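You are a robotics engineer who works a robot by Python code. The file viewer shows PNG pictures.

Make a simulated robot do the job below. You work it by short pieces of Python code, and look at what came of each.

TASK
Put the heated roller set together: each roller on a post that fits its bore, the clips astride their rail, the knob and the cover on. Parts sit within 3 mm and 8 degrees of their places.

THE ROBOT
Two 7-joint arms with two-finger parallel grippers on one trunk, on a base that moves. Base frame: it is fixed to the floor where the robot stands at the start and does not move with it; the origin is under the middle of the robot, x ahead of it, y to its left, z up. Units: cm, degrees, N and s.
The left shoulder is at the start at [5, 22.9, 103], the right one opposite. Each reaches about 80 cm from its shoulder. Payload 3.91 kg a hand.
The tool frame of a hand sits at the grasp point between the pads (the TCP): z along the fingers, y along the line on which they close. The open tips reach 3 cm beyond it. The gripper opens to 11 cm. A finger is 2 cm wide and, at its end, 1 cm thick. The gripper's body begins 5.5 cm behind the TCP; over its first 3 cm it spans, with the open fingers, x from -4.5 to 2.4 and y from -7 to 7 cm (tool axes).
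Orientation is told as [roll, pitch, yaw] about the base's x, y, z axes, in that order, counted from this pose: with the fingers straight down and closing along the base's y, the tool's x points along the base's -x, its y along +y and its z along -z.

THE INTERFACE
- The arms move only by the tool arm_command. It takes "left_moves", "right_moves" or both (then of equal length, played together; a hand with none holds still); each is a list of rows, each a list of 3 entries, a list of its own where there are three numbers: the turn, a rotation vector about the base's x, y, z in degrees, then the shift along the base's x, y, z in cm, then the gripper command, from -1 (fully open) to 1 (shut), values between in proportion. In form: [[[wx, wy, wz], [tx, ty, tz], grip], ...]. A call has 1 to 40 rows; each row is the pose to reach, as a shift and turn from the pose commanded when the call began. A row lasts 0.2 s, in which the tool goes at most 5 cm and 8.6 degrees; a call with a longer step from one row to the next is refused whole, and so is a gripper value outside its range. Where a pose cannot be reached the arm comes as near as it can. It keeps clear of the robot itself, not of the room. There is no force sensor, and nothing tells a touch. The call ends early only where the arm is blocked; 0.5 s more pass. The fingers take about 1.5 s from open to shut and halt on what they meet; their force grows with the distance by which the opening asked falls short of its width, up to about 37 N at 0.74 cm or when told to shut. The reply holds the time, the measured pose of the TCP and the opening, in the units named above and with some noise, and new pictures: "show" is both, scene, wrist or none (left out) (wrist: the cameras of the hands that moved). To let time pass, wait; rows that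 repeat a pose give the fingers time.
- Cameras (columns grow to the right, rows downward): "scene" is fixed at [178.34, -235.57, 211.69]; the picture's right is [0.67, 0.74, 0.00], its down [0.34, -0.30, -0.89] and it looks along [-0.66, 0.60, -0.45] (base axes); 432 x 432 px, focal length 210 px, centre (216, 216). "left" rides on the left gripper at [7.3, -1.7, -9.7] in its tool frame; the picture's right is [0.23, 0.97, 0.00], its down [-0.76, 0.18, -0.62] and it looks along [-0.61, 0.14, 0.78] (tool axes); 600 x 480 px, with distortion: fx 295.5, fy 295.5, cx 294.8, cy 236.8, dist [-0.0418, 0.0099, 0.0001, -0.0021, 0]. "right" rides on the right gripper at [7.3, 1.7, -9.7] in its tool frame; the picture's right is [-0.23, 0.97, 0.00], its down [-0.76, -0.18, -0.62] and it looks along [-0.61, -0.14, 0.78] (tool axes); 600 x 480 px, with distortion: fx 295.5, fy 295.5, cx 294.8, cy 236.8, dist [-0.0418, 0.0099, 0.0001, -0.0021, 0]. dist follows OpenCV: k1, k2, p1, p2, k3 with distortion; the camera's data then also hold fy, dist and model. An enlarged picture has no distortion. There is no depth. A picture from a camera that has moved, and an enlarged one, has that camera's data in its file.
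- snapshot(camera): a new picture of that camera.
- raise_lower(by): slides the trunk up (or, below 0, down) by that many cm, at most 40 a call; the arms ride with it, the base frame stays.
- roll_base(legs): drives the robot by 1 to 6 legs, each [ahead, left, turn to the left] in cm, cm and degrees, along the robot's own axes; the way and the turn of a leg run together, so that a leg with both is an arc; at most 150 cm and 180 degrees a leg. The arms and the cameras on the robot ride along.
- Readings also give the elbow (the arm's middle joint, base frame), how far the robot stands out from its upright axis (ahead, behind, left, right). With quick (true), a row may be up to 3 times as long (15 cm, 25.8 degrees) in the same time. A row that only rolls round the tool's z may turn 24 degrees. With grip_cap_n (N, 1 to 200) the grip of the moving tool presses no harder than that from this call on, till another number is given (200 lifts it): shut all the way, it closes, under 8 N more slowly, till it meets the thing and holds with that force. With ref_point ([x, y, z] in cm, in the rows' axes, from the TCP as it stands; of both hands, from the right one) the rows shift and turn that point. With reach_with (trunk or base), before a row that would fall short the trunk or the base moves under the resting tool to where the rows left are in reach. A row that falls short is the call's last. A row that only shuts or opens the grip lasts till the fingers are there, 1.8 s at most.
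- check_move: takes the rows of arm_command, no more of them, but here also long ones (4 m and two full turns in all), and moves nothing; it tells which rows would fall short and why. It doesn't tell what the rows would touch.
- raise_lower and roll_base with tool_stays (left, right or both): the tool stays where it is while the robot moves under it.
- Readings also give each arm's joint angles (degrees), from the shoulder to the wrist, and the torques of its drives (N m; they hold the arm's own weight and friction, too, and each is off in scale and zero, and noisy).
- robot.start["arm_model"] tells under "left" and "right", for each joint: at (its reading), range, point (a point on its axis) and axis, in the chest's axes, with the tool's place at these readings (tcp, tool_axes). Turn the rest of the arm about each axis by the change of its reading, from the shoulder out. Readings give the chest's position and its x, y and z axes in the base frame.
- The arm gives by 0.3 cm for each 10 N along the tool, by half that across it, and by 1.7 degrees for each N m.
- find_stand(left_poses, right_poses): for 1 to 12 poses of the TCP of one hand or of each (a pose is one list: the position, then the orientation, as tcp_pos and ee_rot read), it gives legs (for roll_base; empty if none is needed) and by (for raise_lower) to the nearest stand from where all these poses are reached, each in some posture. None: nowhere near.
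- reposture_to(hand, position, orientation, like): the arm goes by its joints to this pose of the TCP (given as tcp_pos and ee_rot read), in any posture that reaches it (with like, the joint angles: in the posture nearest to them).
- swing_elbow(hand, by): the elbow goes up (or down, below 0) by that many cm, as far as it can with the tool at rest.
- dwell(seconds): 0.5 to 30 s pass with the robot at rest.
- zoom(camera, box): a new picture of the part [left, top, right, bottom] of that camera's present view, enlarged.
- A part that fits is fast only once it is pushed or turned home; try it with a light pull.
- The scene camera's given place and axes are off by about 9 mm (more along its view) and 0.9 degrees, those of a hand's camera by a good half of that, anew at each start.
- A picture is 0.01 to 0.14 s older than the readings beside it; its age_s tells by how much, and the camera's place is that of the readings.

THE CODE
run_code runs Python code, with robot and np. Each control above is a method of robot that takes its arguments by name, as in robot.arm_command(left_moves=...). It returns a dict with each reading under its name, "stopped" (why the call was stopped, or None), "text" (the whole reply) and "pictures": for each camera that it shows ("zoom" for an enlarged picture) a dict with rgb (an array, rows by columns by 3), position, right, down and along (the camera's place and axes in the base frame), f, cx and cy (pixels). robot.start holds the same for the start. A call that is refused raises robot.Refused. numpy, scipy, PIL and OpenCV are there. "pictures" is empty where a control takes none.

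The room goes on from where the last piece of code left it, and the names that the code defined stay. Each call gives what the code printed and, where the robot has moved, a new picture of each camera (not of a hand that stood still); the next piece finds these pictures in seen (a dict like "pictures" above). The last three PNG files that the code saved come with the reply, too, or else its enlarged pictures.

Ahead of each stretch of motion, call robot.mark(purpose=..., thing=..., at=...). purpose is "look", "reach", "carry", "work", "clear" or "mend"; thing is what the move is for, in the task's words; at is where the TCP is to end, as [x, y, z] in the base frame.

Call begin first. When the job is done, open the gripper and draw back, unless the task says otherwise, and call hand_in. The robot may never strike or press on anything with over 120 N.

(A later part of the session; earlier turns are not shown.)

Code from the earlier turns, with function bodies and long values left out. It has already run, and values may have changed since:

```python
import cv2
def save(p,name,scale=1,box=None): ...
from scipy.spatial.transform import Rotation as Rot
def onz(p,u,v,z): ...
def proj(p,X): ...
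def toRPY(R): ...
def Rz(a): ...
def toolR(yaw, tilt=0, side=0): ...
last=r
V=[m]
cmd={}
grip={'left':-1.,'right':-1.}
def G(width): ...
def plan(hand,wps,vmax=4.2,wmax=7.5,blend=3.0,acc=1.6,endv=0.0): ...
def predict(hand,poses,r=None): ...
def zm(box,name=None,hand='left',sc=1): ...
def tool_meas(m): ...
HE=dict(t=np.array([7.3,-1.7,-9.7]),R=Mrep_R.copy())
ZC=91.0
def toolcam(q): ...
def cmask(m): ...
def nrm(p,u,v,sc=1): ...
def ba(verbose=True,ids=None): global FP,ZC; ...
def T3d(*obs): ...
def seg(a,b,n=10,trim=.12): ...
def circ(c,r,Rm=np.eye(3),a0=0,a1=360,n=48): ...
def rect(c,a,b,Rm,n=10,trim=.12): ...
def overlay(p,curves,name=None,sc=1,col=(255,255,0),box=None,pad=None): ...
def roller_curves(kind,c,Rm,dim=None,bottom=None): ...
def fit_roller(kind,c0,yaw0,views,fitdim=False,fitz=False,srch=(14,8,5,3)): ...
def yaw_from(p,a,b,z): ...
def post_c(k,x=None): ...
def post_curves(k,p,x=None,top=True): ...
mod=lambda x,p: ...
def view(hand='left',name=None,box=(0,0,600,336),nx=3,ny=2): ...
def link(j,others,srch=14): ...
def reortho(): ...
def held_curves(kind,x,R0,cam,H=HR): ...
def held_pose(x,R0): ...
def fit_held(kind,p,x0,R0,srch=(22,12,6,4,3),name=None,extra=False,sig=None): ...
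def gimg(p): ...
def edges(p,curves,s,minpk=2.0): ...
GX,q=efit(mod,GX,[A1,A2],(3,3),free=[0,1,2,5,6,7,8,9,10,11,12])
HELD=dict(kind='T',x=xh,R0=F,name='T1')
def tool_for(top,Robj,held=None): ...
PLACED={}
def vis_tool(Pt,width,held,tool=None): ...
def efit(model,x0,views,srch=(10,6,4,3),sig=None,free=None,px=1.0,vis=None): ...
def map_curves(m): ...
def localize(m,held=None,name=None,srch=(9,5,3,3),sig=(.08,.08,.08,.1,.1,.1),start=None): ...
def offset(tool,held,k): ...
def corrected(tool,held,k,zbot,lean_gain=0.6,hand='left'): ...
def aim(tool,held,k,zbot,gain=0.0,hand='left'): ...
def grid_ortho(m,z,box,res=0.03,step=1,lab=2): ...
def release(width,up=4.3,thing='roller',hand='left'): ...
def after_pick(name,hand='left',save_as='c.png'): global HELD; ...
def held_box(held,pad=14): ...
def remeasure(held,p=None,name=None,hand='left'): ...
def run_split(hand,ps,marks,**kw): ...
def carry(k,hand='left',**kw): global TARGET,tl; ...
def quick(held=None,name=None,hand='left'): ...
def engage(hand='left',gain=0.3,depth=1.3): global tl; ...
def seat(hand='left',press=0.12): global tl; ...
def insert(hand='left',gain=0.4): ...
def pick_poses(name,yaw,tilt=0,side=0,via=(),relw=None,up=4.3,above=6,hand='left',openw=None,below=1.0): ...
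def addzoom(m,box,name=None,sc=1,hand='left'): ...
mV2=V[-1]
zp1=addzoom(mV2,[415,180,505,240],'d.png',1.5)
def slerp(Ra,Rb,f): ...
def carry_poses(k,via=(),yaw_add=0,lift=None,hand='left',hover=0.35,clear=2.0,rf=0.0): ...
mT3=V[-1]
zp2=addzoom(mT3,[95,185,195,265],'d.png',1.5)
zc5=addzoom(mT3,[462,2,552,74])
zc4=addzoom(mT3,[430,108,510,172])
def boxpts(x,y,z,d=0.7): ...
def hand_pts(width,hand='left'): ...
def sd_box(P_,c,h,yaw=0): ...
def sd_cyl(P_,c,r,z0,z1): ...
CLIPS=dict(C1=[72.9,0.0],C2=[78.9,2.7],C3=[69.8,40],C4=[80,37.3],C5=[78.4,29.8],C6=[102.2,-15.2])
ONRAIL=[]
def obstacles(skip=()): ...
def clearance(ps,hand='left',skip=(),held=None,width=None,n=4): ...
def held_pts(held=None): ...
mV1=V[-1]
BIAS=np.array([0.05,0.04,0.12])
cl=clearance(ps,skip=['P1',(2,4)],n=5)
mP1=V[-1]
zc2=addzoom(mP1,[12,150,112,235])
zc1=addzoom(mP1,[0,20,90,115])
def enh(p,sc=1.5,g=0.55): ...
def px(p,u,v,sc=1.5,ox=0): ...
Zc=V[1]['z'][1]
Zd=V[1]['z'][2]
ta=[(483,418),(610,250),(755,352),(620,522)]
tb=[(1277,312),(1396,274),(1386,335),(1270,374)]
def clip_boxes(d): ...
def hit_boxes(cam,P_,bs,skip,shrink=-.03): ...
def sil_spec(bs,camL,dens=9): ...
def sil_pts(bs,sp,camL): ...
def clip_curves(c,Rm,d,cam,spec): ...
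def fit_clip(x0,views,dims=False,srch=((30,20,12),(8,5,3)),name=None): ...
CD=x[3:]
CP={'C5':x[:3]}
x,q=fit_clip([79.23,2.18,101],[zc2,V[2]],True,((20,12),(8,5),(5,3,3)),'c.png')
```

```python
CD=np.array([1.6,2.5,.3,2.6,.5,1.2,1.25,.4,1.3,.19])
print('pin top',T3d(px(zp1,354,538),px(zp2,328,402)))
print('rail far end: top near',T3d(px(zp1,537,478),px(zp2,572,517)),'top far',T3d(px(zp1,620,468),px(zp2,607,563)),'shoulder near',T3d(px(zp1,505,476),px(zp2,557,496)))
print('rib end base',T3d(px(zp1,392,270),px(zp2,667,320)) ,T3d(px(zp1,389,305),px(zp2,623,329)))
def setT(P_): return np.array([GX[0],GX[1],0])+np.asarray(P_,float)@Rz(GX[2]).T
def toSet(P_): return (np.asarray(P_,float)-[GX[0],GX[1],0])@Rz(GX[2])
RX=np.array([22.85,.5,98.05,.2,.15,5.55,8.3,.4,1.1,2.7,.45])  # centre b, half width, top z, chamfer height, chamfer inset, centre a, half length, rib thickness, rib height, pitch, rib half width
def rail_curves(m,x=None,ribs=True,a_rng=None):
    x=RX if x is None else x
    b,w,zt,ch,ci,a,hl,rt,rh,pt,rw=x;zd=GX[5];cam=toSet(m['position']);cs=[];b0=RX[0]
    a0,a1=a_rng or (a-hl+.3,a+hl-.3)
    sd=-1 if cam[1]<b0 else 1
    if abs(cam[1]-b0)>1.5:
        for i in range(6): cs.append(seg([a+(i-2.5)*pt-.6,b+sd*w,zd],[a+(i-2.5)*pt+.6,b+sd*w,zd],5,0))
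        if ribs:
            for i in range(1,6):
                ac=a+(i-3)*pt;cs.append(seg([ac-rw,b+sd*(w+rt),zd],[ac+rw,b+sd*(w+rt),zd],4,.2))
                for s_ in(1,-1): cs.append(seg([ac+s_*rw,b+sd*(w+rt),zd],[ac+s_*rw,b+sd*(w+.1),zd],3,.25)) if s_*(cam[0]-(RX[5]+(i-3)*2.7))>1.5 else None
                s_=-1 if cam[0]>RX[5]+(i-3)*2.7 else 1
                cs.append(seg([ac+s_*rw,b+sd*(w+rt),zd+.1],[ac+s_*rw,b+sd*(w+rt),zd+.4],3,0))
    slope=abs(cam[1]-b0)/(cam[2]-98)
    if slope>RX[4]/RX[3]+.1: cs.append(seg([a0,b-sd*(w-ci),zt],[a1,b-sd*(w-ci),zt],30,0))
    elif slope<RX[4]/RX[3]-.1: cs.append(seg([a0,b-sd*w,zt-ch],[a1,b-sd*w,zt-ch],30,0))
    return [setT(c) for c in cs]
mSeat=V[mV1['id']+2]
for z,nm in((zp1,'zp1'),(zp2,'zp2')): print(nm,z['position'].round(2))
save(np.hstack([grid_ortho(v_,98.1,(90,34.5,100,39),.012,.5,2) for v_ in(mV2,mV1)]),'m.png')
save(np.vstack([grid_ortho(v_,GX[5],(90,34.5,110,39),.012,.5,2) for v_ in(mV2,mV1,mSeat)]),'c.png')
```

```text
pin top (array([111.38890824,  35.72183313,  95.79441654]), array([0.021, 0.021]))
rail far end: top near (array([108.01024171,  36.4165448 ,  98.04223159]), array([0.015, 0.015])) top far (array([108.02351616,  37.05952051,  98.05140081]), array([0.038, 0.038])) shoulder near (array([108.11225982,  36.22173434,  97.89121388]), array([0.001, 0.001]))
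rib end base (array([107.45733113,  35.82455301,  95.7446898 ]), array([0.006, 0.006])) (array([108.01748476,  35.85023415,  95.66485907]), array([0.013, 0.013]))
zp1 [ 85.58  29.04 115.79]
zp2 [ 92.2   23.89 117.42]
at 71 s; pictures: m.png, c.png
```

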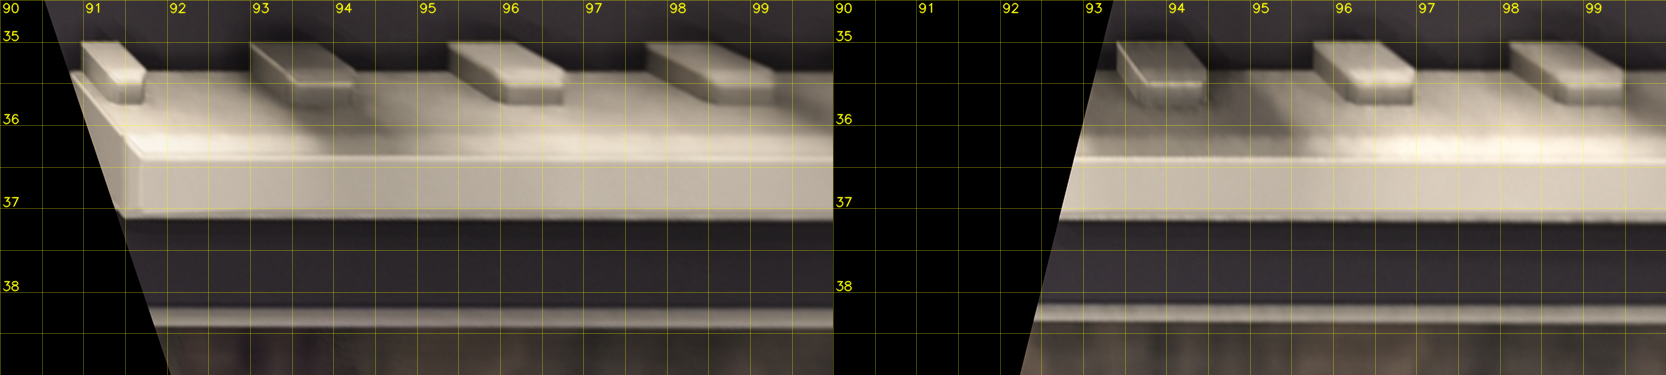

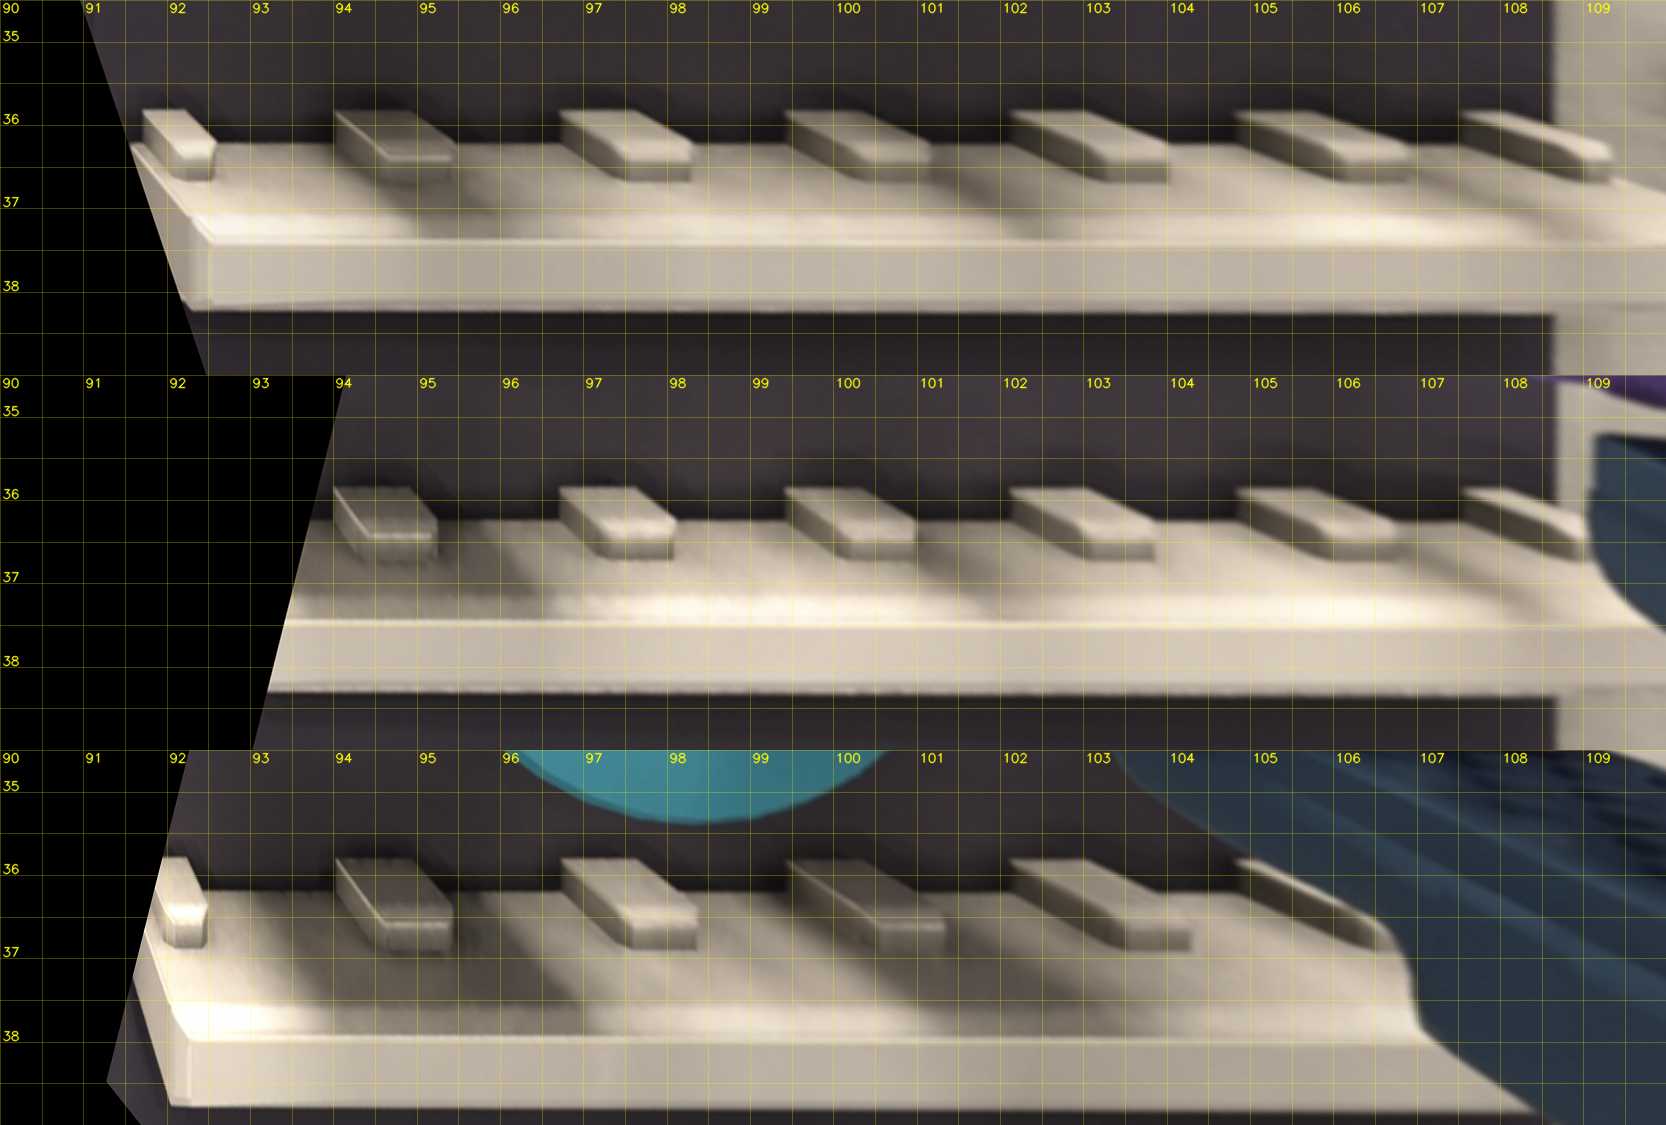

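```python
RX=np.array([22.8,.5,98.07,.18,.18,5.6,8.3,.39,1.15,2.7,.45])
DX=np.array([5.6,11.37,8.95,14.43,94.96,.12])  # deck centre a,b, half sizes, foot z, bevel
def deck_curves(m,x=None):
    x=DX if x is None else x
    cam=toSet(m['position']);cs=[];zd=GX[5]
    for ax in(0,1):
        o=1-ax
        for s_ in(1,-1):
            out=s_*(cam[ax]-DX[ax])-DX[2+ax]
            if abs(out)<1.5: continue
            e,z=(x[ax]+s_*x[2+ax],x[4]) if out>0 else (x[ax]+s_*(x[2+ax]-x[5]*min(1,-out/(cam[2]-zd))),zd-x[5]*(1-min(1,-out/(cam[2]-zd))))
            A_=np.zeros(3);B_=np.zeros(3);A_[ax]=B_[ax]=e;A_[2]=B_[2]=z;A_[o]=DX[o]-DX[2+o]+.5;B_[o]=DX[o]+DX[2+o]-.5
            cs.append(seg(A_,B_,50,0))
    return [setT(c) for c in cs]
def railocc(Pw,cam):
    c=toSet(cam);Pl=toSet(Pw);d=Pl-c;lo=np.array([-2.7,22.3,95.7]);hi=np.array([13.9,23.3,98.1])
    t0=(lo-c)/d;t1=(hi-c)/d;tn=np.minimum(t0,t1).max(1);tf=np.maximum(t0,t1).min(1)
    return (tn<tf)&(tf<0.985)
good=[]
for m,pl,hk in [(V[4],{},'T'),(mV2,{(2,2),(1,1)},'V'),(mT3,{(2,2),(1,1),(1,3)},'T'),(mV1,{(2,2),(1,1),(1,3),(1,4)},'V')]:
    m['placed']=pl;m['heldk']=dict(kind=hk,x=np.array([-.2,0,1.1,0,0,0]),R0=m['tool'][1].T);good.append(m)
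def vis_world(Pw,m):
    global PLACED
    keep=PLACED;PLACED={k:1 for k in m['placed']};p,Rm=m['tool']
    v=vis_tool((Pw-p)@Rm,m['width'],m['heldk'],m['tool'])&~railocc(Pw,m['position']);PLACED=keep;return v
x,q=efit(lambda x,p: rail_curves(p,x),RX,good,(7,4,3),free=[0,2,5,7,9,10],sig=np.full(11,.1),vis=lambda P_,x,p:vis_world(P_,p));print(x.round(3),q);RX=x
x,q=efit(lambda x,p: deck_curves(p,x),DX,good,(8,5,3),sig=np.array([.02,.2,.2,.2,.05,.1]),vis=lambda P_,x,p:vis_world(P_,p));print(x.round(3),q);DX=x
Pw=np.vstack(rail_curves(mV2)+deck_curves(mV2));overlay(mV2,[Pw[vis_world(Pw,mV2)]],'d.png',col=(255,0,0))
EXTRA=[rail_curves,deck_curves]
_vt=vis_tool
def vis_tool(Pt,width,held,tool=None):
    v=_vt(Pt,width,held,tool)
    if tool is not None:
        Pw=Pt@tool[1].T+tool[0];cam=tool[0]+tool[1]@HE['t'];v=v&~railocc(Pw,cam);d=Pw-cam
        for u in ONRAIL:
            t0=(np.array([u-.9,35.4,95.6])-cam)/d;t1=(np.array([u+.9,38.05,100.1])-cam)/d;tn=np.minimum(t0,t1).max(1);v&=~((tn<np.maximum(t0,t1).min(1))&(tn<1.001))
    return v
ps,ph,Rt=carry_poses((1,2),yaw_add=0);print(predict('left',ps),toRPY(Rt));print(clearance(ps,held=held_pts(),width=2.2,skip=['counter',(1,2)]))
carry((1,2))
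```

```text
[22.824  0.5   98.021  0.18   0.18   5.626  8.3    0.398  1.15   2.71
  0.427] {'n': 281, 'med': 0.37, 'inl': 0.9, 'sd': [0.005, 0.016, 0.006, 0.008, 0.004, 0.006]}
[ 5.611 11.425  9.03  14.554 94.927  0.255] {'n': 262, 'med': 0.19, 'inl': 0.97, 'sd': [0.014, 0.006, 0.019, 0.02, 0.032, 0.032]}
{'err': np.float64(0.01), 'elbow_v': np.float64(37.5), 'elbow_z': np.float64(126.8), 'margin': array([102.,  35.,  61.,   5.,  69.,  21.,  93.]), 'q': array([ 66.2,  85.9, -65.5,  82.5,  87.9, -90.6,  43.6]), 'n': 14} [ 0.25597905 -0.21591166 15.26093438]
[((2.61, 12), ('held', (1, 1))), ((2.7, 12), ('held', (2, 2))), ((3.1, 13), ('held', (1, 3))), ((3.59, 13), ('fingers', (1, 1)))]
t 74.5 rows 14 tcp [ 94.23  19.55 108.04] dp [-0.    0.08  0.03] dw [-0.   0.2 -0.1] grip 2.13 q [65.7, 85.9, -65.2, 82.1, 88.0, -90.5, 43.0] elbow [ 67.  32. 127.] stopped None
loc [ 0.075 -0.009 -0.039  0.009  0.036 -0.007] {'n': 253, 'med': 0.17, 'inl': 0.9, 'sd': [0.016, 0.011, 0.013, 0.042, 0.073, 0.023]}
tool-cmd [0.1   0.159 0.097] [ 0.03  0.29 -0.14]
held [-0.022 -0.016  1.054  0.     0.059  0.33 ] {'med': 0.35, 'inl': 0.93}
bottom-post [-0.005  0.136  0.345] above deck 5.37 lean [ 0.44 -0.2 ] yaw -0.14
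at 75 s; pictures: scene, left, d.png, m.png, c.png
```

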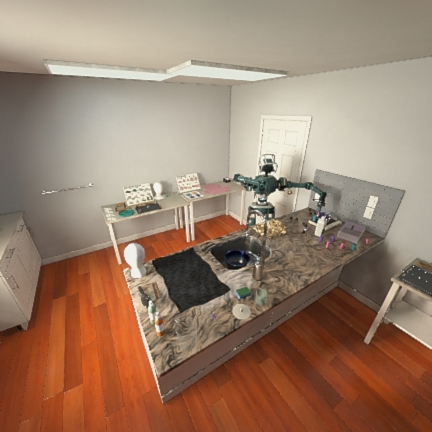

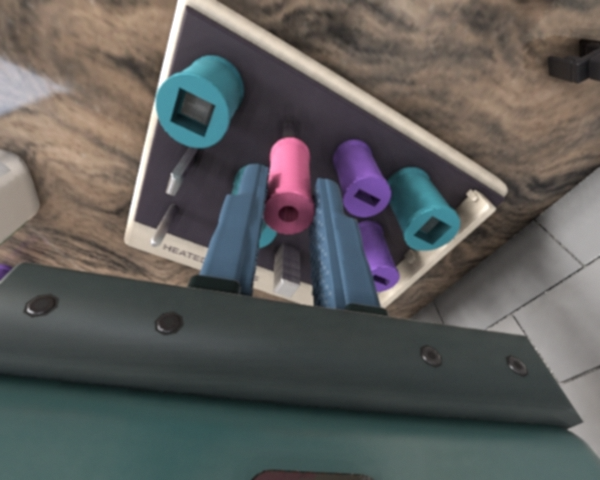

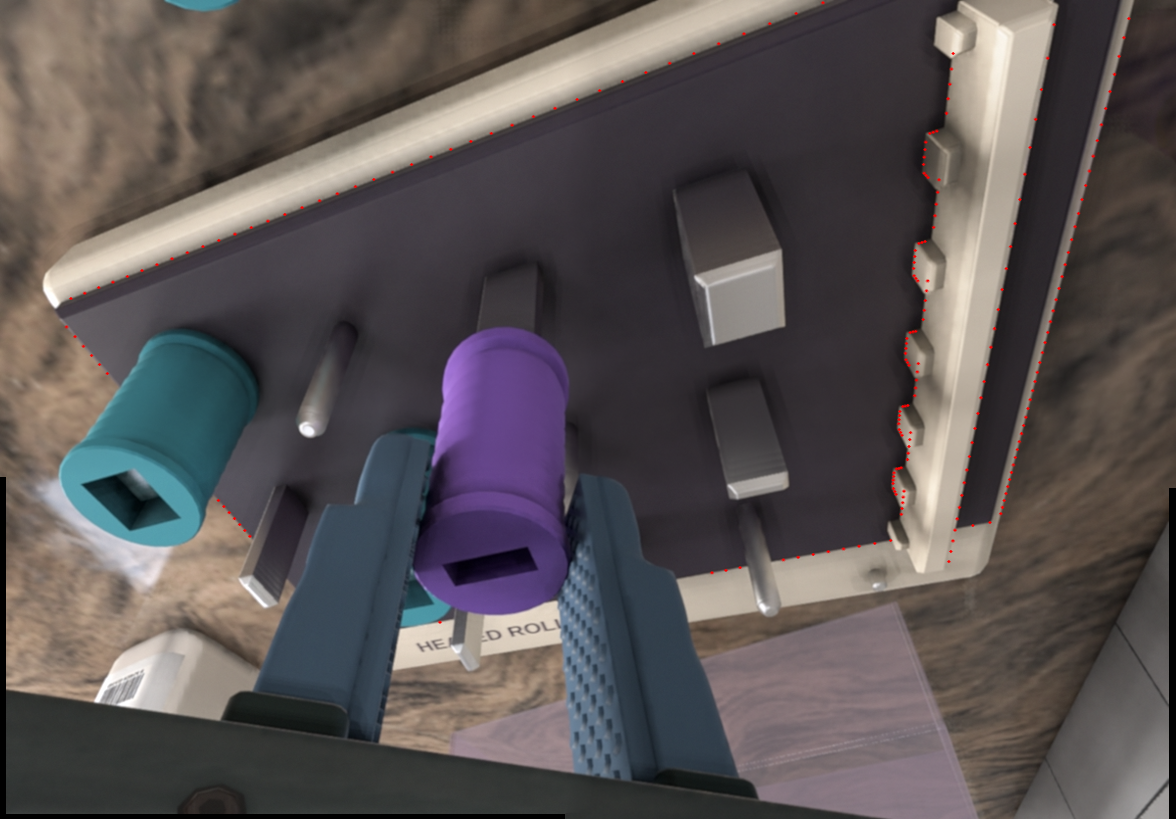

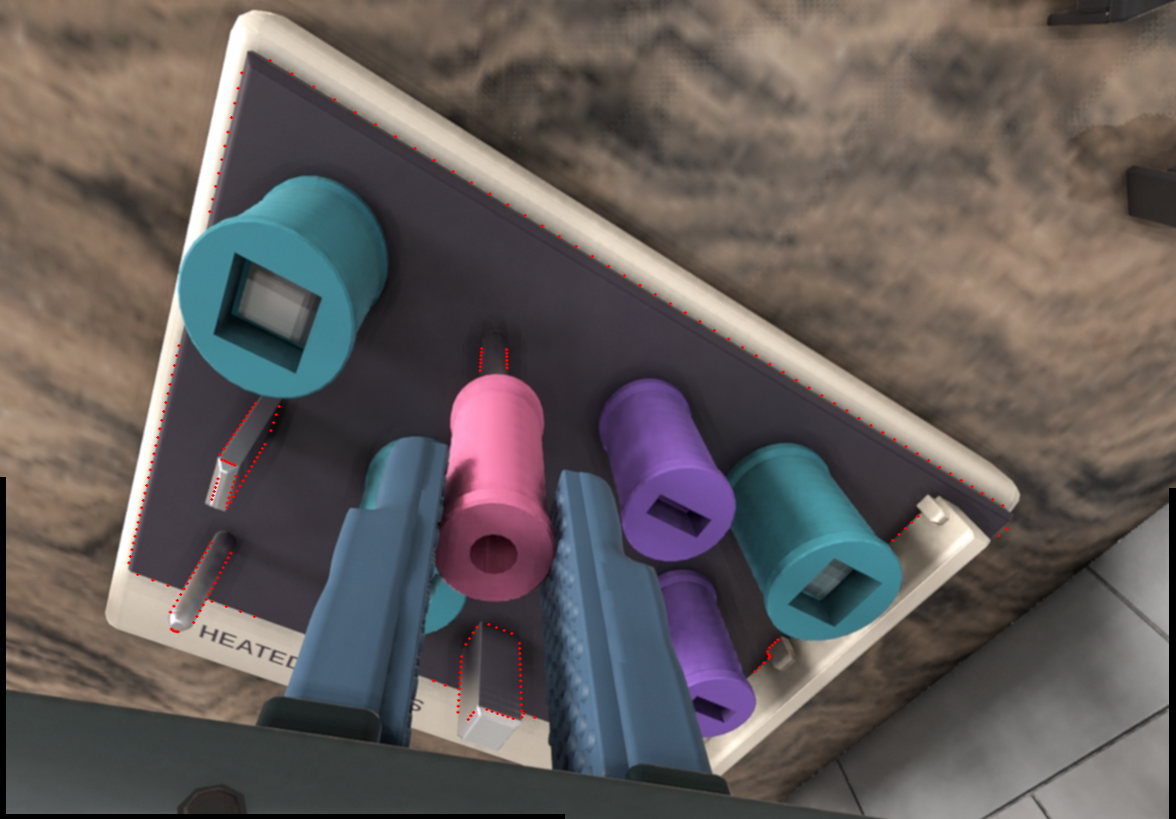

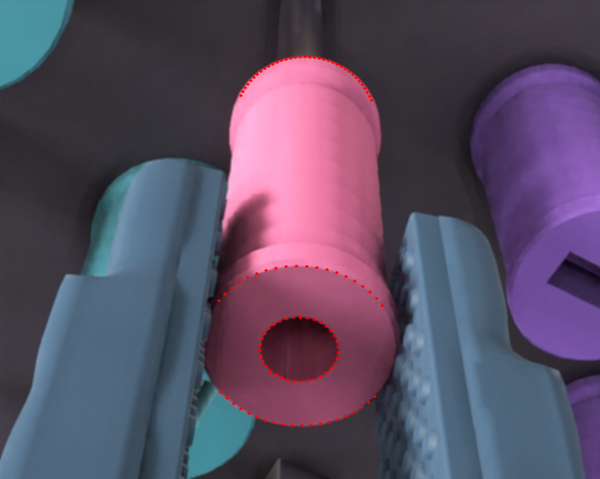

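```python
mP1h=V[-1]
print(clearance([(cmd['left'][0]-[0,0,5.4],cmd['left'][1],G(3.1))],width=3.1,skip=[(1,2)]))
insert(gain=.5)
```

```text
[((0.65, 0), ('fingers', (1, 1))), ((0.95, 0), ('fingers', (1, 3))), ((2.63, 0), ('fingers', (2, 2))), ((3.89, 0), ('fingers', 'deck'))]
shift [-0.024 -0.052 -0.356]
t 75.9 rows 5 tcp [ 94.21  19.41 106.54] dp [ 0.01 -0.    0.19] dw [-0.1  0.  -0.2] grip 2.13 q [63.7, 86.0, -66.3, 82.5, 88.3, -87.0, 43.4] elbow [ 67.  32. 127.] stopped None
loc [ 0.056 -0.025 -0.077 -0.113 -0.032 -0.009] {'n': 232, 'med': 0.27, 'inl': 0.91, 'sd': [0.014, 0.012, 0.015, 0.049, 0.075, 0.026]}
tool-cmd [0.063 0.048 0.045] [-0.11 -0.04 -0.15]
held [-0.019 -0.016  1.05   0.     0.037  0.332] {'med': 0.38, 'inl': 0.9}
bottom-post [-0.01  -0.063 -1.36 ] above deck 3.67 lean [-0.03  0.08] yaw -0.15
[10.39, 3.91, 5.43, 0.33, 0.04, 0.12, -0.03]
bottom-post [-0.01  -0.063 -1.36 ] above deck 3.67 lean [-0.03  0.08] yaw -0.15
t 77.3 rows 6 tcp [ 94.2   19.41 102.7 ] dp [-0.   -0.01  0.14] dw [-0.  -0.1 -0.2] grip 2.13 q [59.8, 85.2, -68.4, 81.6, 88.6, -80.9, 43.3] elbow [ 67.  31. 126.] stopped None
loc [ 0.032 -0.019 -0.084 -0.036  0.011 -0.001] {'n': 145, 'med': 0.16, 'inl': 0.96, 'sd': [0.01, 0.008, 0.013, 0.044, 0.08, 0.023]}
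tool-cmd [0.041 0.042 0.145] [-0.09 -0.06 -0.16]
held [-0.024 -0.016  1.055  0.     0.086  0.264] {'med': 0.28, 'inl': 0.95}
bottom-post [-0.018 -0.069 -5.054] above deck -0.03 lean [-0.13  0.1 ] yaw -0.16
[8.54, 3.91, 4.7, 0.16, 0.12, 0.17, -0.07]
at 77 s; pictures: scene, left, m.png, c.png
```

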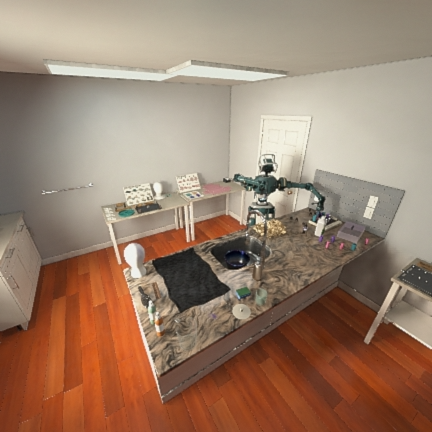

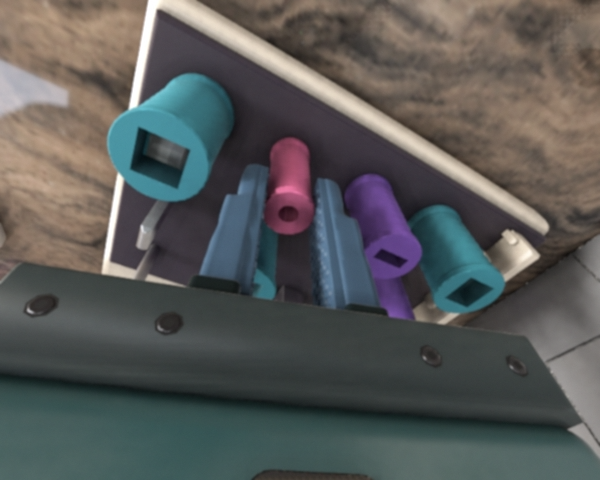

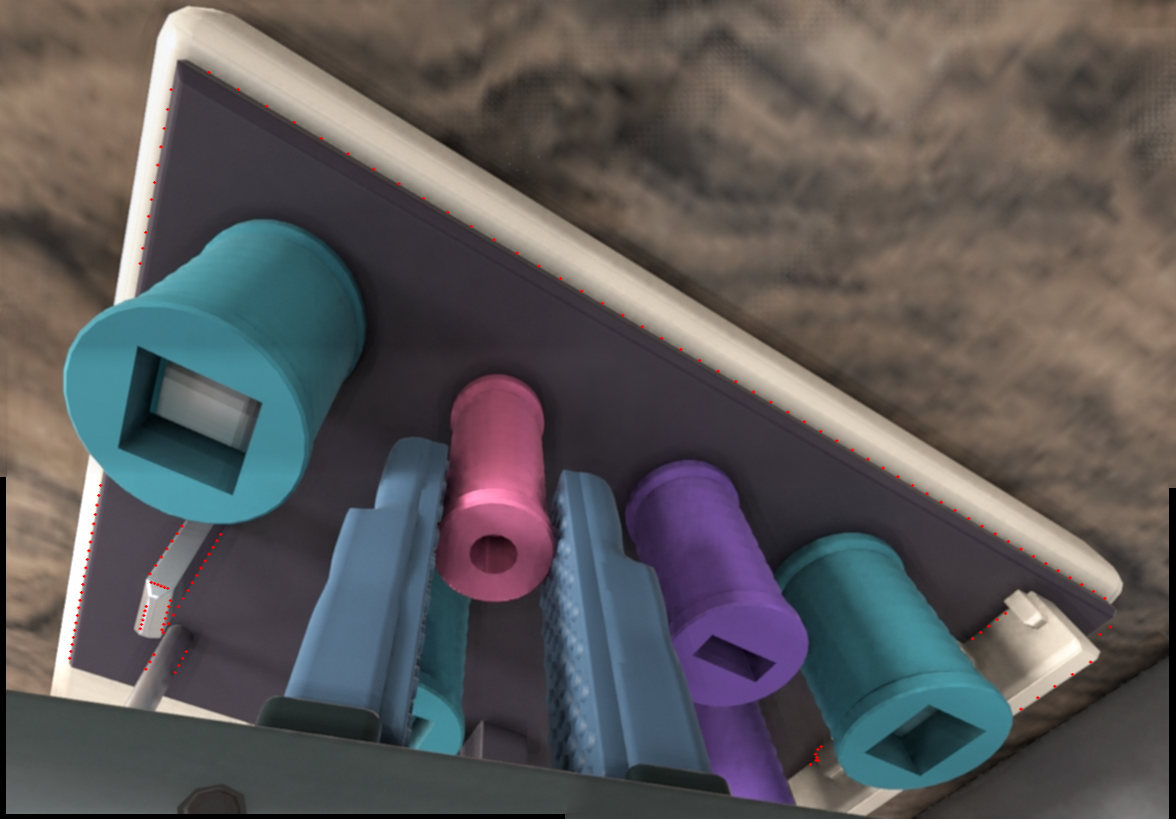

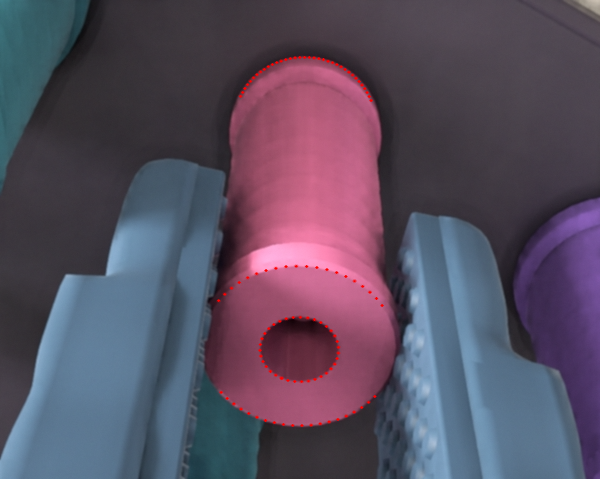

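```python
PLACED[(1,2)]='P'
def guess(p,a,b,z=None):
    A_,B_=onz(p,*a,z or ZC),onz(p,*b,z or ZC);d=B_-A_;return A_.round(2),B_.round(2),round(np.degrees(np.arctan2(d[1],d[0])),1)
print('C3 leg feet',guess(V[3],(1430,590),(1530,556)),'tab',onz(V[3],1605,690,ZC+4.35).round(2),onz(V[2],1277,392,ZC+4.35).round(2))
print('C6 leg feet',guess(Zd,(408/1.6,238/1.6),(603/1.6,312/1.6)),'tab',onz(Zd,345/1.6,490/1.6,ZC+4.35).round(2))
print('C1 feet',guess(zc1,((1350-900)/1.5,160/1.5),((1418-900)/1.5,545/1.5)),'tab',onz(V[2],103,52,ZC+4.35).round(2))
print('C4 tab',onz(Zc,(1505-900)/1.5,625/1.5,ZC+4.35).round(2))
print('knob',T3d((V[0],1597,345),(V[1],730,146)))
```

```text
C3 leg feet (array([70.74, 38.12, 91.45]), array([69.1 , 39.67, 91.45]), np.float64(136.6)) tab [70.08 38.75 95.8 ] [70.46 39.24 95.8 ]
C6 leg feet (array([102.37, -16.52,  91.45]), array([102.29, -14.18,  91.45]), np.float64(91.9)) tab [103.02 -15.32  95.8 ]
C1 feet (array([71.97, -0.12, 91.45]), array([74.36,  0.29, 91.45]), np.float64(9.7)) tab [73.29 -0.51 95.8 ]
C4 tab [80.39 36.89 95.8 ]
knob (array([88.6349132 ,  3.17557884, 92.78895288]), array([0.022, 0.022]))
at 77 s; pictures: none, as the robot has not moved
```

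```python
ims=[]
def fc(n,x0,views,srch=((25,15,10),(8,5,3))):
    x,q=fit_clip(x0,views,False,srch);CP[n]=x[:3];CLIPS[n]=list(x[:2]);print(n,x[:3].round(2),q)
    for p in views:
        sp=sil_spec(clip_boxes(CD),Rz(x[2]).T@(p['position']-[x[0],x[1],ZC]));a=overlay(p,clip_curves(np.array([x[0],x[1],ZC]),Rz(x[2]),CD,p['position'],sp),pad=15,col=(255,0,0),sc=2)
        a=cv2.resize(a,(300,300),interpolation=cv2.INTER_AREA);cv2.putText(a,n,(5,20),0,.6,(255,255,0),2);ims.append(a)
fc('C5',CP['C5'],[zc5,Zc]);fc('C4',[80.4,36.88,60],[Zc,zc4]);fc('C3',[70.42,39.3,47],[V[2],V[3]],((10,7),(5,3,3)));fc('C6',[103.05,-15.33,2],[Zd,V[1]]);fc('C1',[73.29,-0.6,100],[V[2],zc1],((12,8),(6,4,3)));fc('C2',CP['C2'],[V[2],V[0]],((10,7),(5,3,3)))
save(np.vstack([np.hstack(ims[:6]),np.hstack(ims[6:])]),'m.png')
```

```text
C5 [ 78.61  29.63 139.87] {'n': 288, 'med': 0.71, 'inl': 0.68, 'sd': [0.003, 0.003, 0.165]}
C4 [80.4  36.79 60.25] {'n': 290, 'med': 0.78, 'inl': 0.63, 'sd': [0.002, 0.003, 0.136]}
C3 [70.4  39.34 46.73] {'n': 321, 'med': 0.47, 'inl': 0.83, 'sd': [0.004, 0.009, 0.243]}
C6 [103.08 -15.34   0.38] {'n': 308, 'med': 0.41, 'inl': 0.87, 'sd': [0.006, 0.004, 0.183]}
C1 [ 73.38  -0.74 100.61] {'n': 216, 'med': 0.8, 'inl': 0.57, 'sd': [0.005, 0.007, 0.157]}
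C2 [ 79.21   2.32 100.27] {'n': 263, 'med': 0.44, 'inl': 0.78, 'sd': [0.004, 0.006, 0.429]}
at 77 s; pictures: m.png
```

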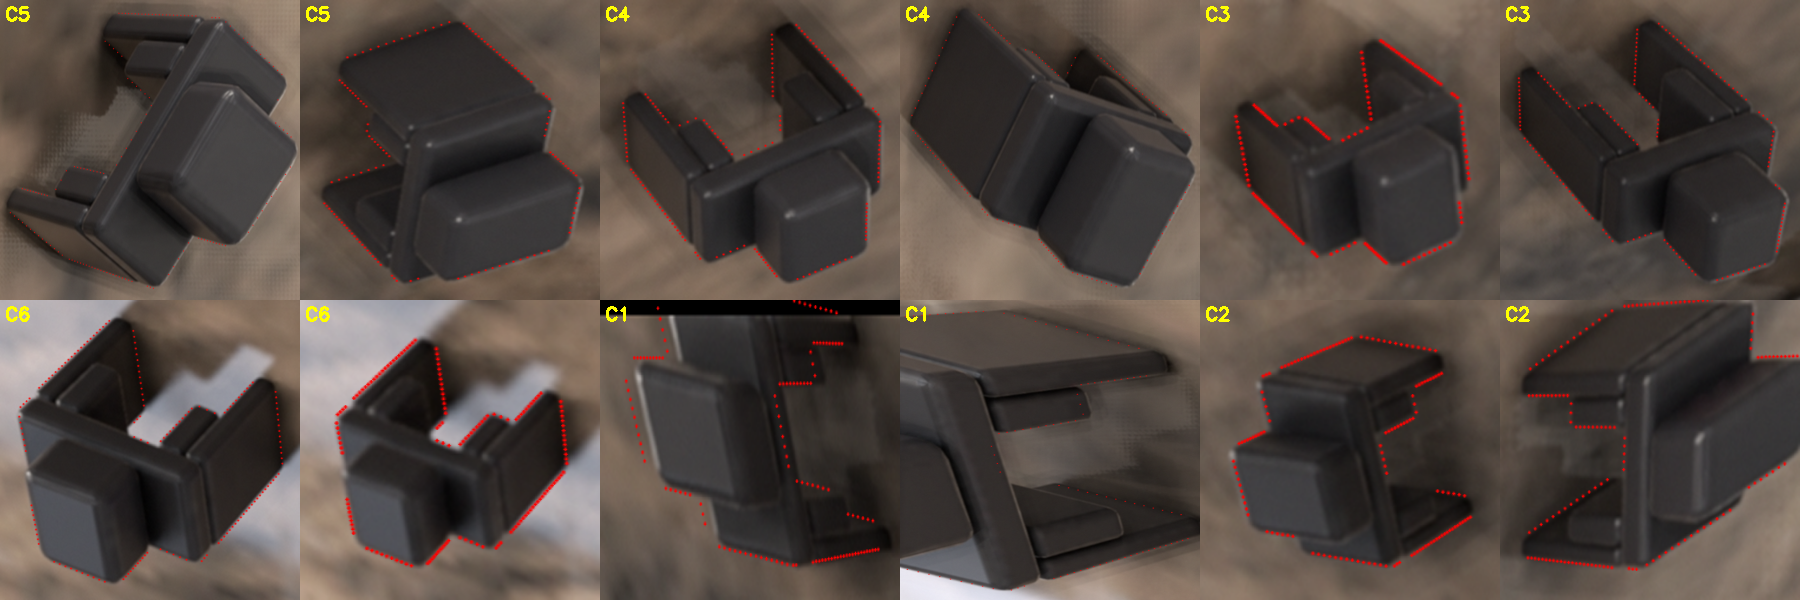

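```python
x,q=fit_clip([73.29,-0.55,100],[V[2]],False,((6,4),(4,3)));print(x[:3],q);CP['C1']=x[:3];CLIPS['C1']=list(x[:2])
# deck: one value for each edge and side of view
DE=np.array([-3.42,14.40,-3.0,25.72])
def deck_curves(m,x=None):
    x=DE if x is None else x
    cam=toSet(m['position']);cs=[];zd=GX[5]
    if cam[0]<-5: cs.append(seg([x[0],-2.5,94.93],[x[0],25.3,94.93],50,0))
    if cam[0]<8: cs.append(seg([x[1],-2.5,zd-.03],[x[1],25.3,zd-.03],50,0))
    if cam[0]>16.2: cs.append(seg([11.2-x[0],-2.5,94.93],[11.2-x[0],25.3,94.93],50,0))
    if cam[0]>3.2: cs.append(seg([11.2-x[1],-2.5,zd-.03],[11.2-x[1],25.3,zd-.03],50,0))
    if cam[1]>0: cs.append(seg([-2.8,x[2],zd-.1],[14,x[2],zd-.1],36,0))
    if cam[1]<22.5: cs.append(seg([-2.8,x[3],zd-.1],[14,x[3],zd-.1],36,0))
    return [setT(c) for c in cs]
x,q=efit(lambda x,p: deck_curves(p,x),DE,good,(5,4,3),vis=lambda P_,x,p:vis_world(P_,p));print(x.round(3),q);DE=x
EXTRA=[rail_curves,deck_curves]
Pw=np.vstack(rail_curves(mV1)+deck_curves(mV1));overlay(mV1,[Pw[vis_world(Pw,mV1)]],'d.png',col=(255,0,0))
HC=4.35
def slot_c(i): return setT([5.6+(i-3.5)*2.7,RX[0],GX[5]])
_ob=obstacles
def obstacles(skip=()):
    ob=_ob(skip)
    if 'dropper' in ob: ob['dropper']=lambda P_:np.minimum.reduce([sd_cyl(P_,(98.9,-7.3),2,ZC,95.3),sd_cyl(P_,(98.9,-7.3),1.3,ZC,97.3),sd_cyl(P_,(98.9,-7.3),.7,ZC,99.5)])
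    return ob
def clip_grasp(n,tilt,h=2.6):
    x=CP[n];yaw=(x[2]+90)%180-90;Rg=toolR(yaw,tilt);return np.array([x[0],x[1],ZC+h])-2.2*Rg[:,2],Rg,yaw
for n,i,t in[('C2',6,25),('C6',5,18),('C1',4,13),('C3',3,10),('C4',2,5),('C5',1,0)]:
    pg,Rg,yaw=clip_grasp(n,t);Rp=toolR(GX[2],t);pp_=slot_c(i)+[0,0,2.6]-2.2*Rp[:,2];keep=cmd['left']
    ps=plan('left',[(keep[0]+[0,0,4.5],keep[1]),(pg+[0,0,9],Rg),(pg,Rg),(pg+[0,0,8],Rg),(pp_+[0,0,5],Rp),(pp_,Rp)])
    print(n,round(yaw),predict('left',ps))
    cmd['left']=(pg,Rg);a=clearance([(pg,Rg,0)],width=3.8,skip=[n],n=2);cmd['left']=(pp_,Rp);b=clearance([(pp_,Rp,0)],width=3.2,skip=['rail'],n=3);cmd['left']=keep;print('   ',a,b)
```

```text
[ 73.3281492   -0.50876573 101.18010406] {'n': 123, 'med': 0.49, 'inl': 0.73, 'sd': [0.006, 0.016, 0.52]}
[-3.421 14.426 -3.043 25.833] {'n': 199, 'med': 0.18, 'inl': 0.92, 'sd': [0.005, 0.009, 0.005, 0.004]}
C2 -80 {'err': np.float64(0.0), 'elbow_v': np.float64(36.3), 'elbow_z': np.float64(124.1), 'margin': array([107.,  43.,  65.,  19.,  61.,  28., 128.]), 'q': array([ 58. ,  77.8, -71.9,  36.8, 102.5, -52.4, -13.1]), 'n': 33}
    [((1.45, 0), ('fingers', 'counter')), ((1.69, 0), ('fingers', 'C1'))] [((1.43, 0), ('fingers', 'deck')), ((1.88, 0), ('camera', (1, 4))), ((2.18, 0), ('fingers', 'base'))]
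C6 0 {'err': np.float64(0.01), 'elbow_v': np.float64(31.8), 'elbow_z': np.float64(119.0), 'margin': array([ 96.,  56.,  75.,  38.,  66.,  27., 115.]), 'q': array([ 54.9,  79.4, -66.3,  39.7,  97.8, -60.6, -10.4]), 'n': 30}
    [((1.23, 0), ('body', 'dropper')), ((1.53, 0), ('fingers', 'counter'))] [((1.51, 0), ('fingers', 'deck')), ((1.76, 0), ('fingers', (2, 4))), ((2.26, 0), ('fingers', 'base'))]
C1 -79 {'err': np.float64(0.01), 'elbow_v': np.float64(36.3), 'elbow_z': np.float64(125.4), 'margin': array([107.,  42.,  69.,   7.,  65.,  28., 128.]), 'q': array([ 56.6,  82.9, -71.2,  45.1,  99.3, -64.2,  -7.7]), 'n': 32}
    [((1.08, 0), ('fingers', 'C2')), ((1.6, 0), ('fingers', 'counter'))] [((1.17, 0), ('fingers', (2, 4))), ((1.57, 0), ('fingers', 'deck')), ((2.32, 0), ('fingers', 'base'))]
C3 47 {'err': np.float64(0.0), 'elbow_v': np.float64(37.9), 'elbow_z': np.float64(126.5), 'margin': array([105.,   9.,  39.,  28.,  63.,  28., 109.]), 'q': array([ 61.3,  87.6, -79.9,  52.6, 101.4, -64.7,  -4.6]), 'n': 23}
    [((1.64, 0), ('fingers', 'counter')), ((3.01, 0), ('body', 'wall'))] [((1.26, 0), ('fingers', (2, 4))), ((1.62, 0), ('fingers', 'deck')), ((1.85, 0), ('fingers', (1, 4)))]
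C4 60 {'err': np.float64(0.01), 'elbow_v': np.float64(37.6), 'elbow_z': np.float64(126.5), 'margin': array([107.,  28.,  53.,  45.,  63.,  28.,  99.]), 'q': array([ 59.3,  89.9, -78.7,  56.2, 101.3, -69. ,  -3.1]), 'n': 23}
    [((1.72, 0), ('fingers', 'counter')), ((4.37, 0), ('fingers', 'C5'))] [((0.78, 0), ('fingers', (1, 4))), ((1.69, 0), ('fingers', 'deck')), ((2.44, 0), ('fingers', 'base'))]
C5 -40 {'err': np.float64(0.0), 'elbow_v': np.float64(37.7), 'elbow_z': np.float64(126.5), 'margin': array([107.,  28.,  54.,  35.,  62.,  28., 128.]), 'q': array([ 56.9,  92. , -77.5,  59.4, 101.8, -73. ,  -1.9]), 'n': 22}
    [((1.8, 0), ('fingers', 'counter')), ((2.17, 0), ('fingers', 'C4'))] [((0.77, 0), ('fingers', (1, 4))), ((1.78, 0), ('fingers', 'deck')), ((2.53, 0), ('fingers', 'base'))]
at 77 s; pictures: d.png
```

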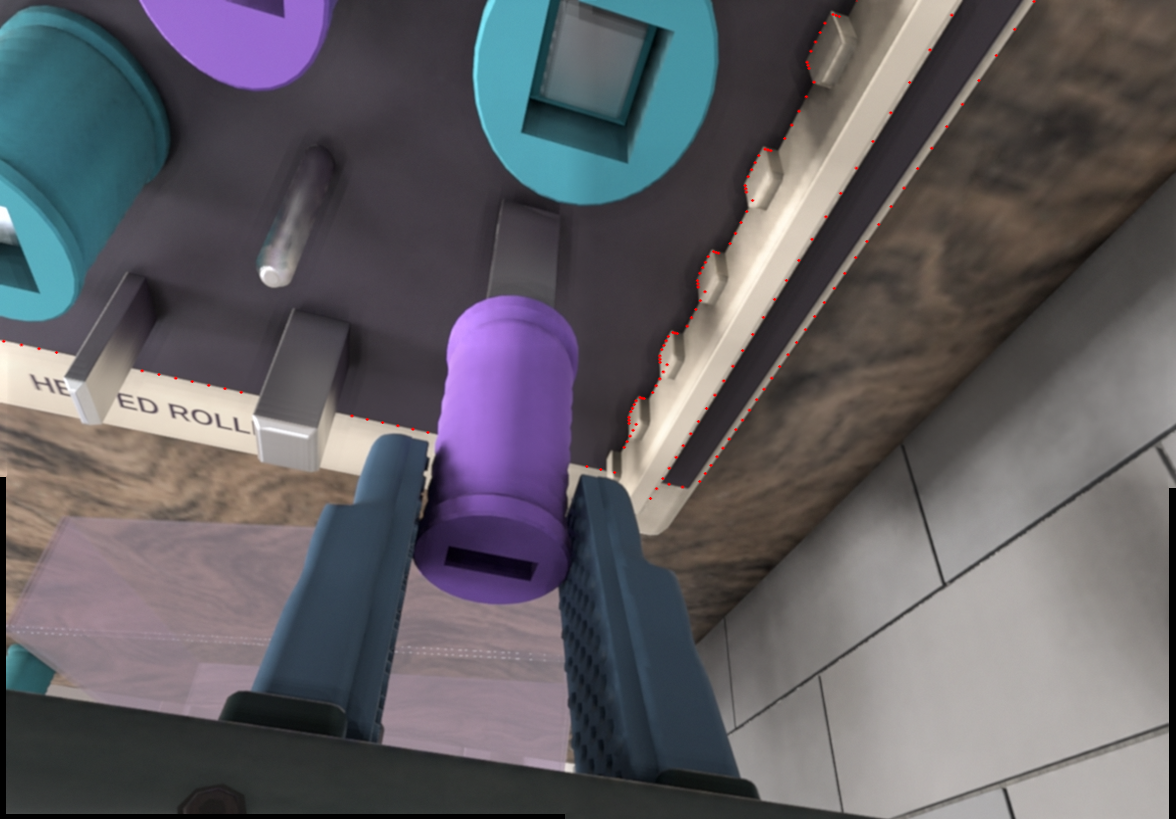

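```python
_dc=deck_curves
def deck_curves(m,x=None):
    cs=_dc(m,x);return cs[:-1] if toSet(m['position'])[1]<22.5 else cs
EXTRA=[rail_curves,deck_curves]
def clip_pick_poses(n,tilt,relw,via=(),up=4.5,above=6.5,h=2.6,hand='left'):
    pg,Rg,yaw=clip_grasp(n,tilt,h);pg=pg-BIAS*[0,0,.6];p0,R0=cmd[hand];g0=grip[hand];ow=G(3.8)
    pre=[(p0.copy(),R0,G(relw))];grip[hand]=G(relw)
    wps=[(p0+[0,0,up],R0,G(relw),3)]+[(np.array(v[0],float),v[1],ow) for v in via]+[(pg+[0,0,above],Rg,ow),(pg+[0,0,1],Rg,ow,2.5),(pg,Rg,ow,.6)]
    ps=pre+plan(hand,wps,blend=2.0);grip[hand]=g0
    return ps+[(pg,Rg,1.0)],yaw
def clip_box(held,pad=12):
    t=toolcam(dict(f=295.5,cx=294.8,cy=236.8));c,Rr=held_pose(held['x'],held['R0'])
    q=proj(t,boxpts((-.8,.8),(-1.25,1.25),(-HC,0),2)@Rr.T+c);return [*(q.min(0)-pad),*(q.max(0)+pad)]
def remeasure_clip(held,name='c.png',srch=((14,9),(6,4,3)),sig=(.3,.05,.06,1,1,3),hand='left'):
    z=zm(clip_box(held),hand=hand);t=toolcam(z);x0=np.array(held['x']);x=x0.copy();w=last[hand+'_grip_width']
    def pose(x):
        c,Rr=held_pose(x,held['R0']);return c-Rr[:,2]*HC,Rr
    for sr in srch:
        c,Rr=pose(x);sp=sil_spec(clip_boxes(CD),Rr.T@(HE['t']-c),14);mod=lambda x,p: clip_curves(*pose(x),CD,HE['t'],sp)
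        vis=lambda P_,x,p: _vt(P_,w+.35,None)
        x,q=efit(mod,x,[t],sr,sig=np.array(sig)[[0,1,2,3,4,5]],vis=vis)
    held['x']=x;print('held',x.round(3),q)
    P_=np.vstack(mod(x,t));tt=dict(t);tt['rgb']=enh(z,1);overlay(tt,[P_[vis(P_,x,t)]],name,1.3,col=(255,0,0))
def after_clip(n,yaw,hand='left'):
    global HELD
    m=view(hand,box=(0,0,600,300),nx=2,ny=1);p,Rm=m['tool'];o=CP[n]
    c=Rm.T@(np.array([o[0],o[1],ZC+HC])-p);print('expected',c.round(3));c[1]=-.01
    R0=Rm.T@Rz(yaw);b=R0[:,1];R0=Rot.from_rotvec(np.cross(b,[0,1.,0])).as_matrix()@R0   # the pads square the clip up
    HELD=dict(kind='C',x=np.r_[c,0,0,0],R0=R0,name=n,H=HC);remeasure_clip(HELD);CLIPS.pop(n)
    c,Rr=held_pose(HELD['x'],R0);print('top in room',(p+Rm@c).round(2),'lean',np.degrees((Rm@Rr)[:2,2]).round(2))
ps,yaw=clip_pick_poses('C2',25,3.1,via=[([86,10,106.5],toolR(-35,12))])
print(predict('left',ps));cl=clearance(ps,skip=['C2',(1,2)],n=5);print(cl);assert cl[0][0][0]>.6
run_split('left',ps,[(0,'clear','pink roller'),(1,'reach','clip')],grip_cap_n=15)
after_clip('C2',yaw)
```

```text
{'err': np.float64(0.01), 'elbow_v': np.float64(35.2), 'elbow_z': np.float64(126.3), 'margin': array([107.,  49.,  64.,  19.,  72.,  28., 128.]), 'q': array([ 51.4,  92.2, -83.1, 119.8,  85.1, -38.5, -23.1]), 'n': 22}
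[((0.6, 0), ('fingers', (1, 1))), ((0.95, 0), ('fingers', (1, 3))), ((1.38, 20), ('fingers', 'counter')), ((1.66, 21), ('fingers', 'C1')), ((2.67, 1), ('fingers', (2, 2)))]
Traceback (most recent call last):
  File "code64", line 32, in <module>
    print(predict('left',ps));cl=clearance(ps,skip=['C2',(1,2)],n=5);print(cl);assert cl[0][0][0]>.6
                                                                                      ^^^^^^^^^^^^^^
AssertionError
at 77 s; pictures: none, as the robot has not moved
```

```python
ps,yaw=clip_pick_poses('C2',25,2.9,via=[([86,10,106.5],toolR(-35,12))])
cl=clearance(ps,skip=['C2',(1,2)],n=5);print(cl);assert cl[0][0][0]>.6
run_split('left',ps,[(0,'clear','pink roller'),(1,'reach','clip')],grip_cap_n=15)
after_clip('C2',yaw)
```

```text
[((0.64, 0), ('fingers', (1, 1))), ((1.03, 0), ('fingers', (1, 3))), ((1.38, 20), ('fingers', 'counter')), ((1.66, 21), ('fingers', 'C1')), ((2.66, 0), ('fingers', (2, 2)))]
t 77.9 rows 1 tcp [ 94.07  19.35 102.65] dp [-0.13 -0.07  0.09] dw [-0.1 -0.1 -0.2] grip 2.88 q [59.7, 85.1, -68.5, 81.6, 88.6, -80.8, 43.3] elbow [ 67.  31. 126.] stopped None
t 83.3 rows 21 tcp [79.03  3.47 96.24] dp [-0.02  0.24  0.27] dw [-0.1 -0.3 -0. ] grip 2.47 q [48.0, 93.3, -78.9, 120.7, 85.7, -38.8, -23.3] elbow [ 64.  34. 127.] stopped None
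expected [-0.783  0.072  0.877]
held [-0.795 -0.025  0.775 -0.081 -0.483 -2.163] {'n': 265, 'med': 0.53, 'inl': 0.73, 'sd': [0.012, 0.004, 0.016, 0.189, 0.116, 0.312]}
top in room [79.11  2.33 95.89] lean [-1.11  2.  ]
at 83 s; pictures: scene, left, c.png
```

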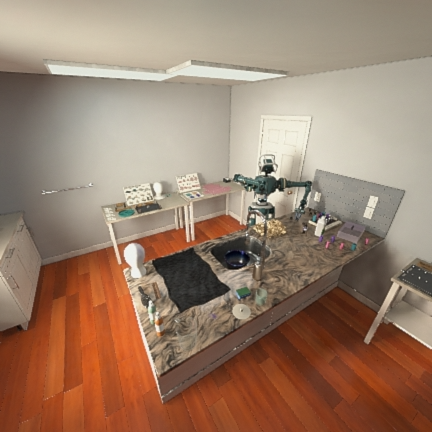

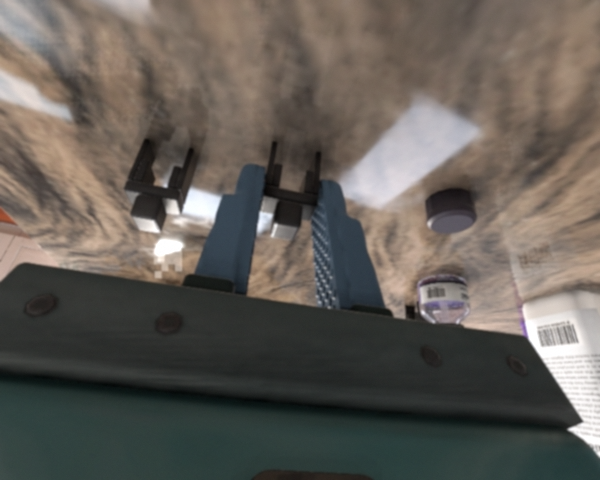

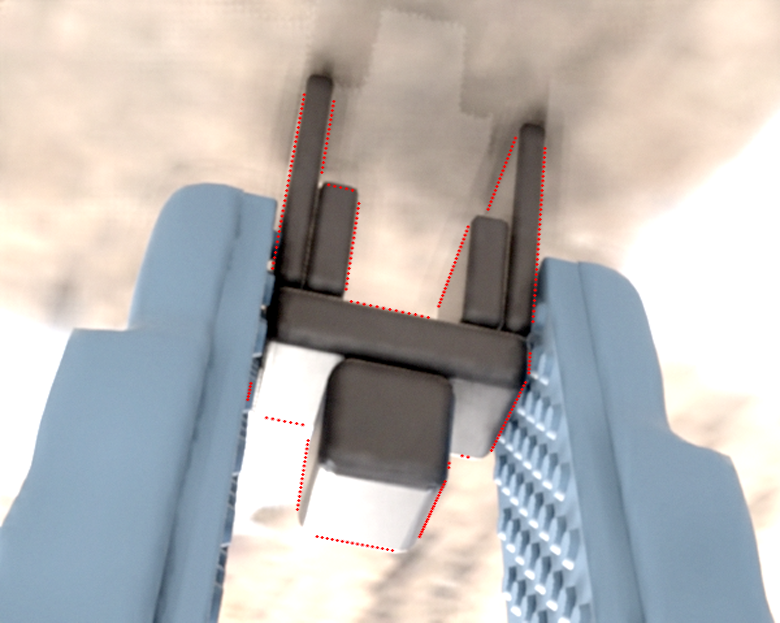

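```python
def sil_spec(bs,camL,dens=9):
    spec=[]
    for j,(c,h,r) in enumerate(bs):
        for ax in range(3):
            i1,i2=[(1,2),(0,2),(0,1)][ax]
            for s1 in(1,-1):
                for s2 in(1,-1):
                    f1=s1*(camL[i1]-c[i1])>h[i1];f2=s2*(camL[i2]-c[i2])>h[i2]
                    if f1==f2: continue
                    n=max(12 if h[ax]<.25 else 4,int(2*h[ax]*dens));t=np.linspace(-.9,.9,n);sp=(j,ax,i1,i2,s1,s2,t)
                    ok=~hit_boxes(camL,sil_pts(bs,sp,camL),bs,j)
                    if ok.sum()>=2: spec.append((j,ax,i1,i2,s1,s2,t[ok]))
    return spec
HELD['x'][5]=0;HELD['x'][:3]=[-.75,-.02,.8]
remeasure_clip(HELD,sig=(.3,.05,.06,1,1,1.5))
p,Rm=V[-1]['tool'];c,Rr=held_pose(HELD['x'],HELD['R0']);print('top in room',(p+Rm@c).round(2),'foot',(p+Rm@(c-Rr[:,2]*HC)).round(2),'lean',np.degrees((Rm@Rr)[:2,2]).round(2))
mC2=V[-1];zk=addzoom(mC2,[410,175,490,245],'d.png',1.3);zc1b=addzoom(mC2,[110,128,215,240])
```

```text
held [-0.799 -0.035  0.75   0.049 -0.625 -0.158] {'n': 301, 'med': 0.65, 'inl': 0.64, 'sd': [0.013, 0.005, 0.019, 0.175, 0.119, 0.188]}
top in room [79.1   2.34 95.92] foot [79.17  2.34 91.57] lean [-0.87  0.  ]
at 83 s; pictures: c.png, d.png
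```

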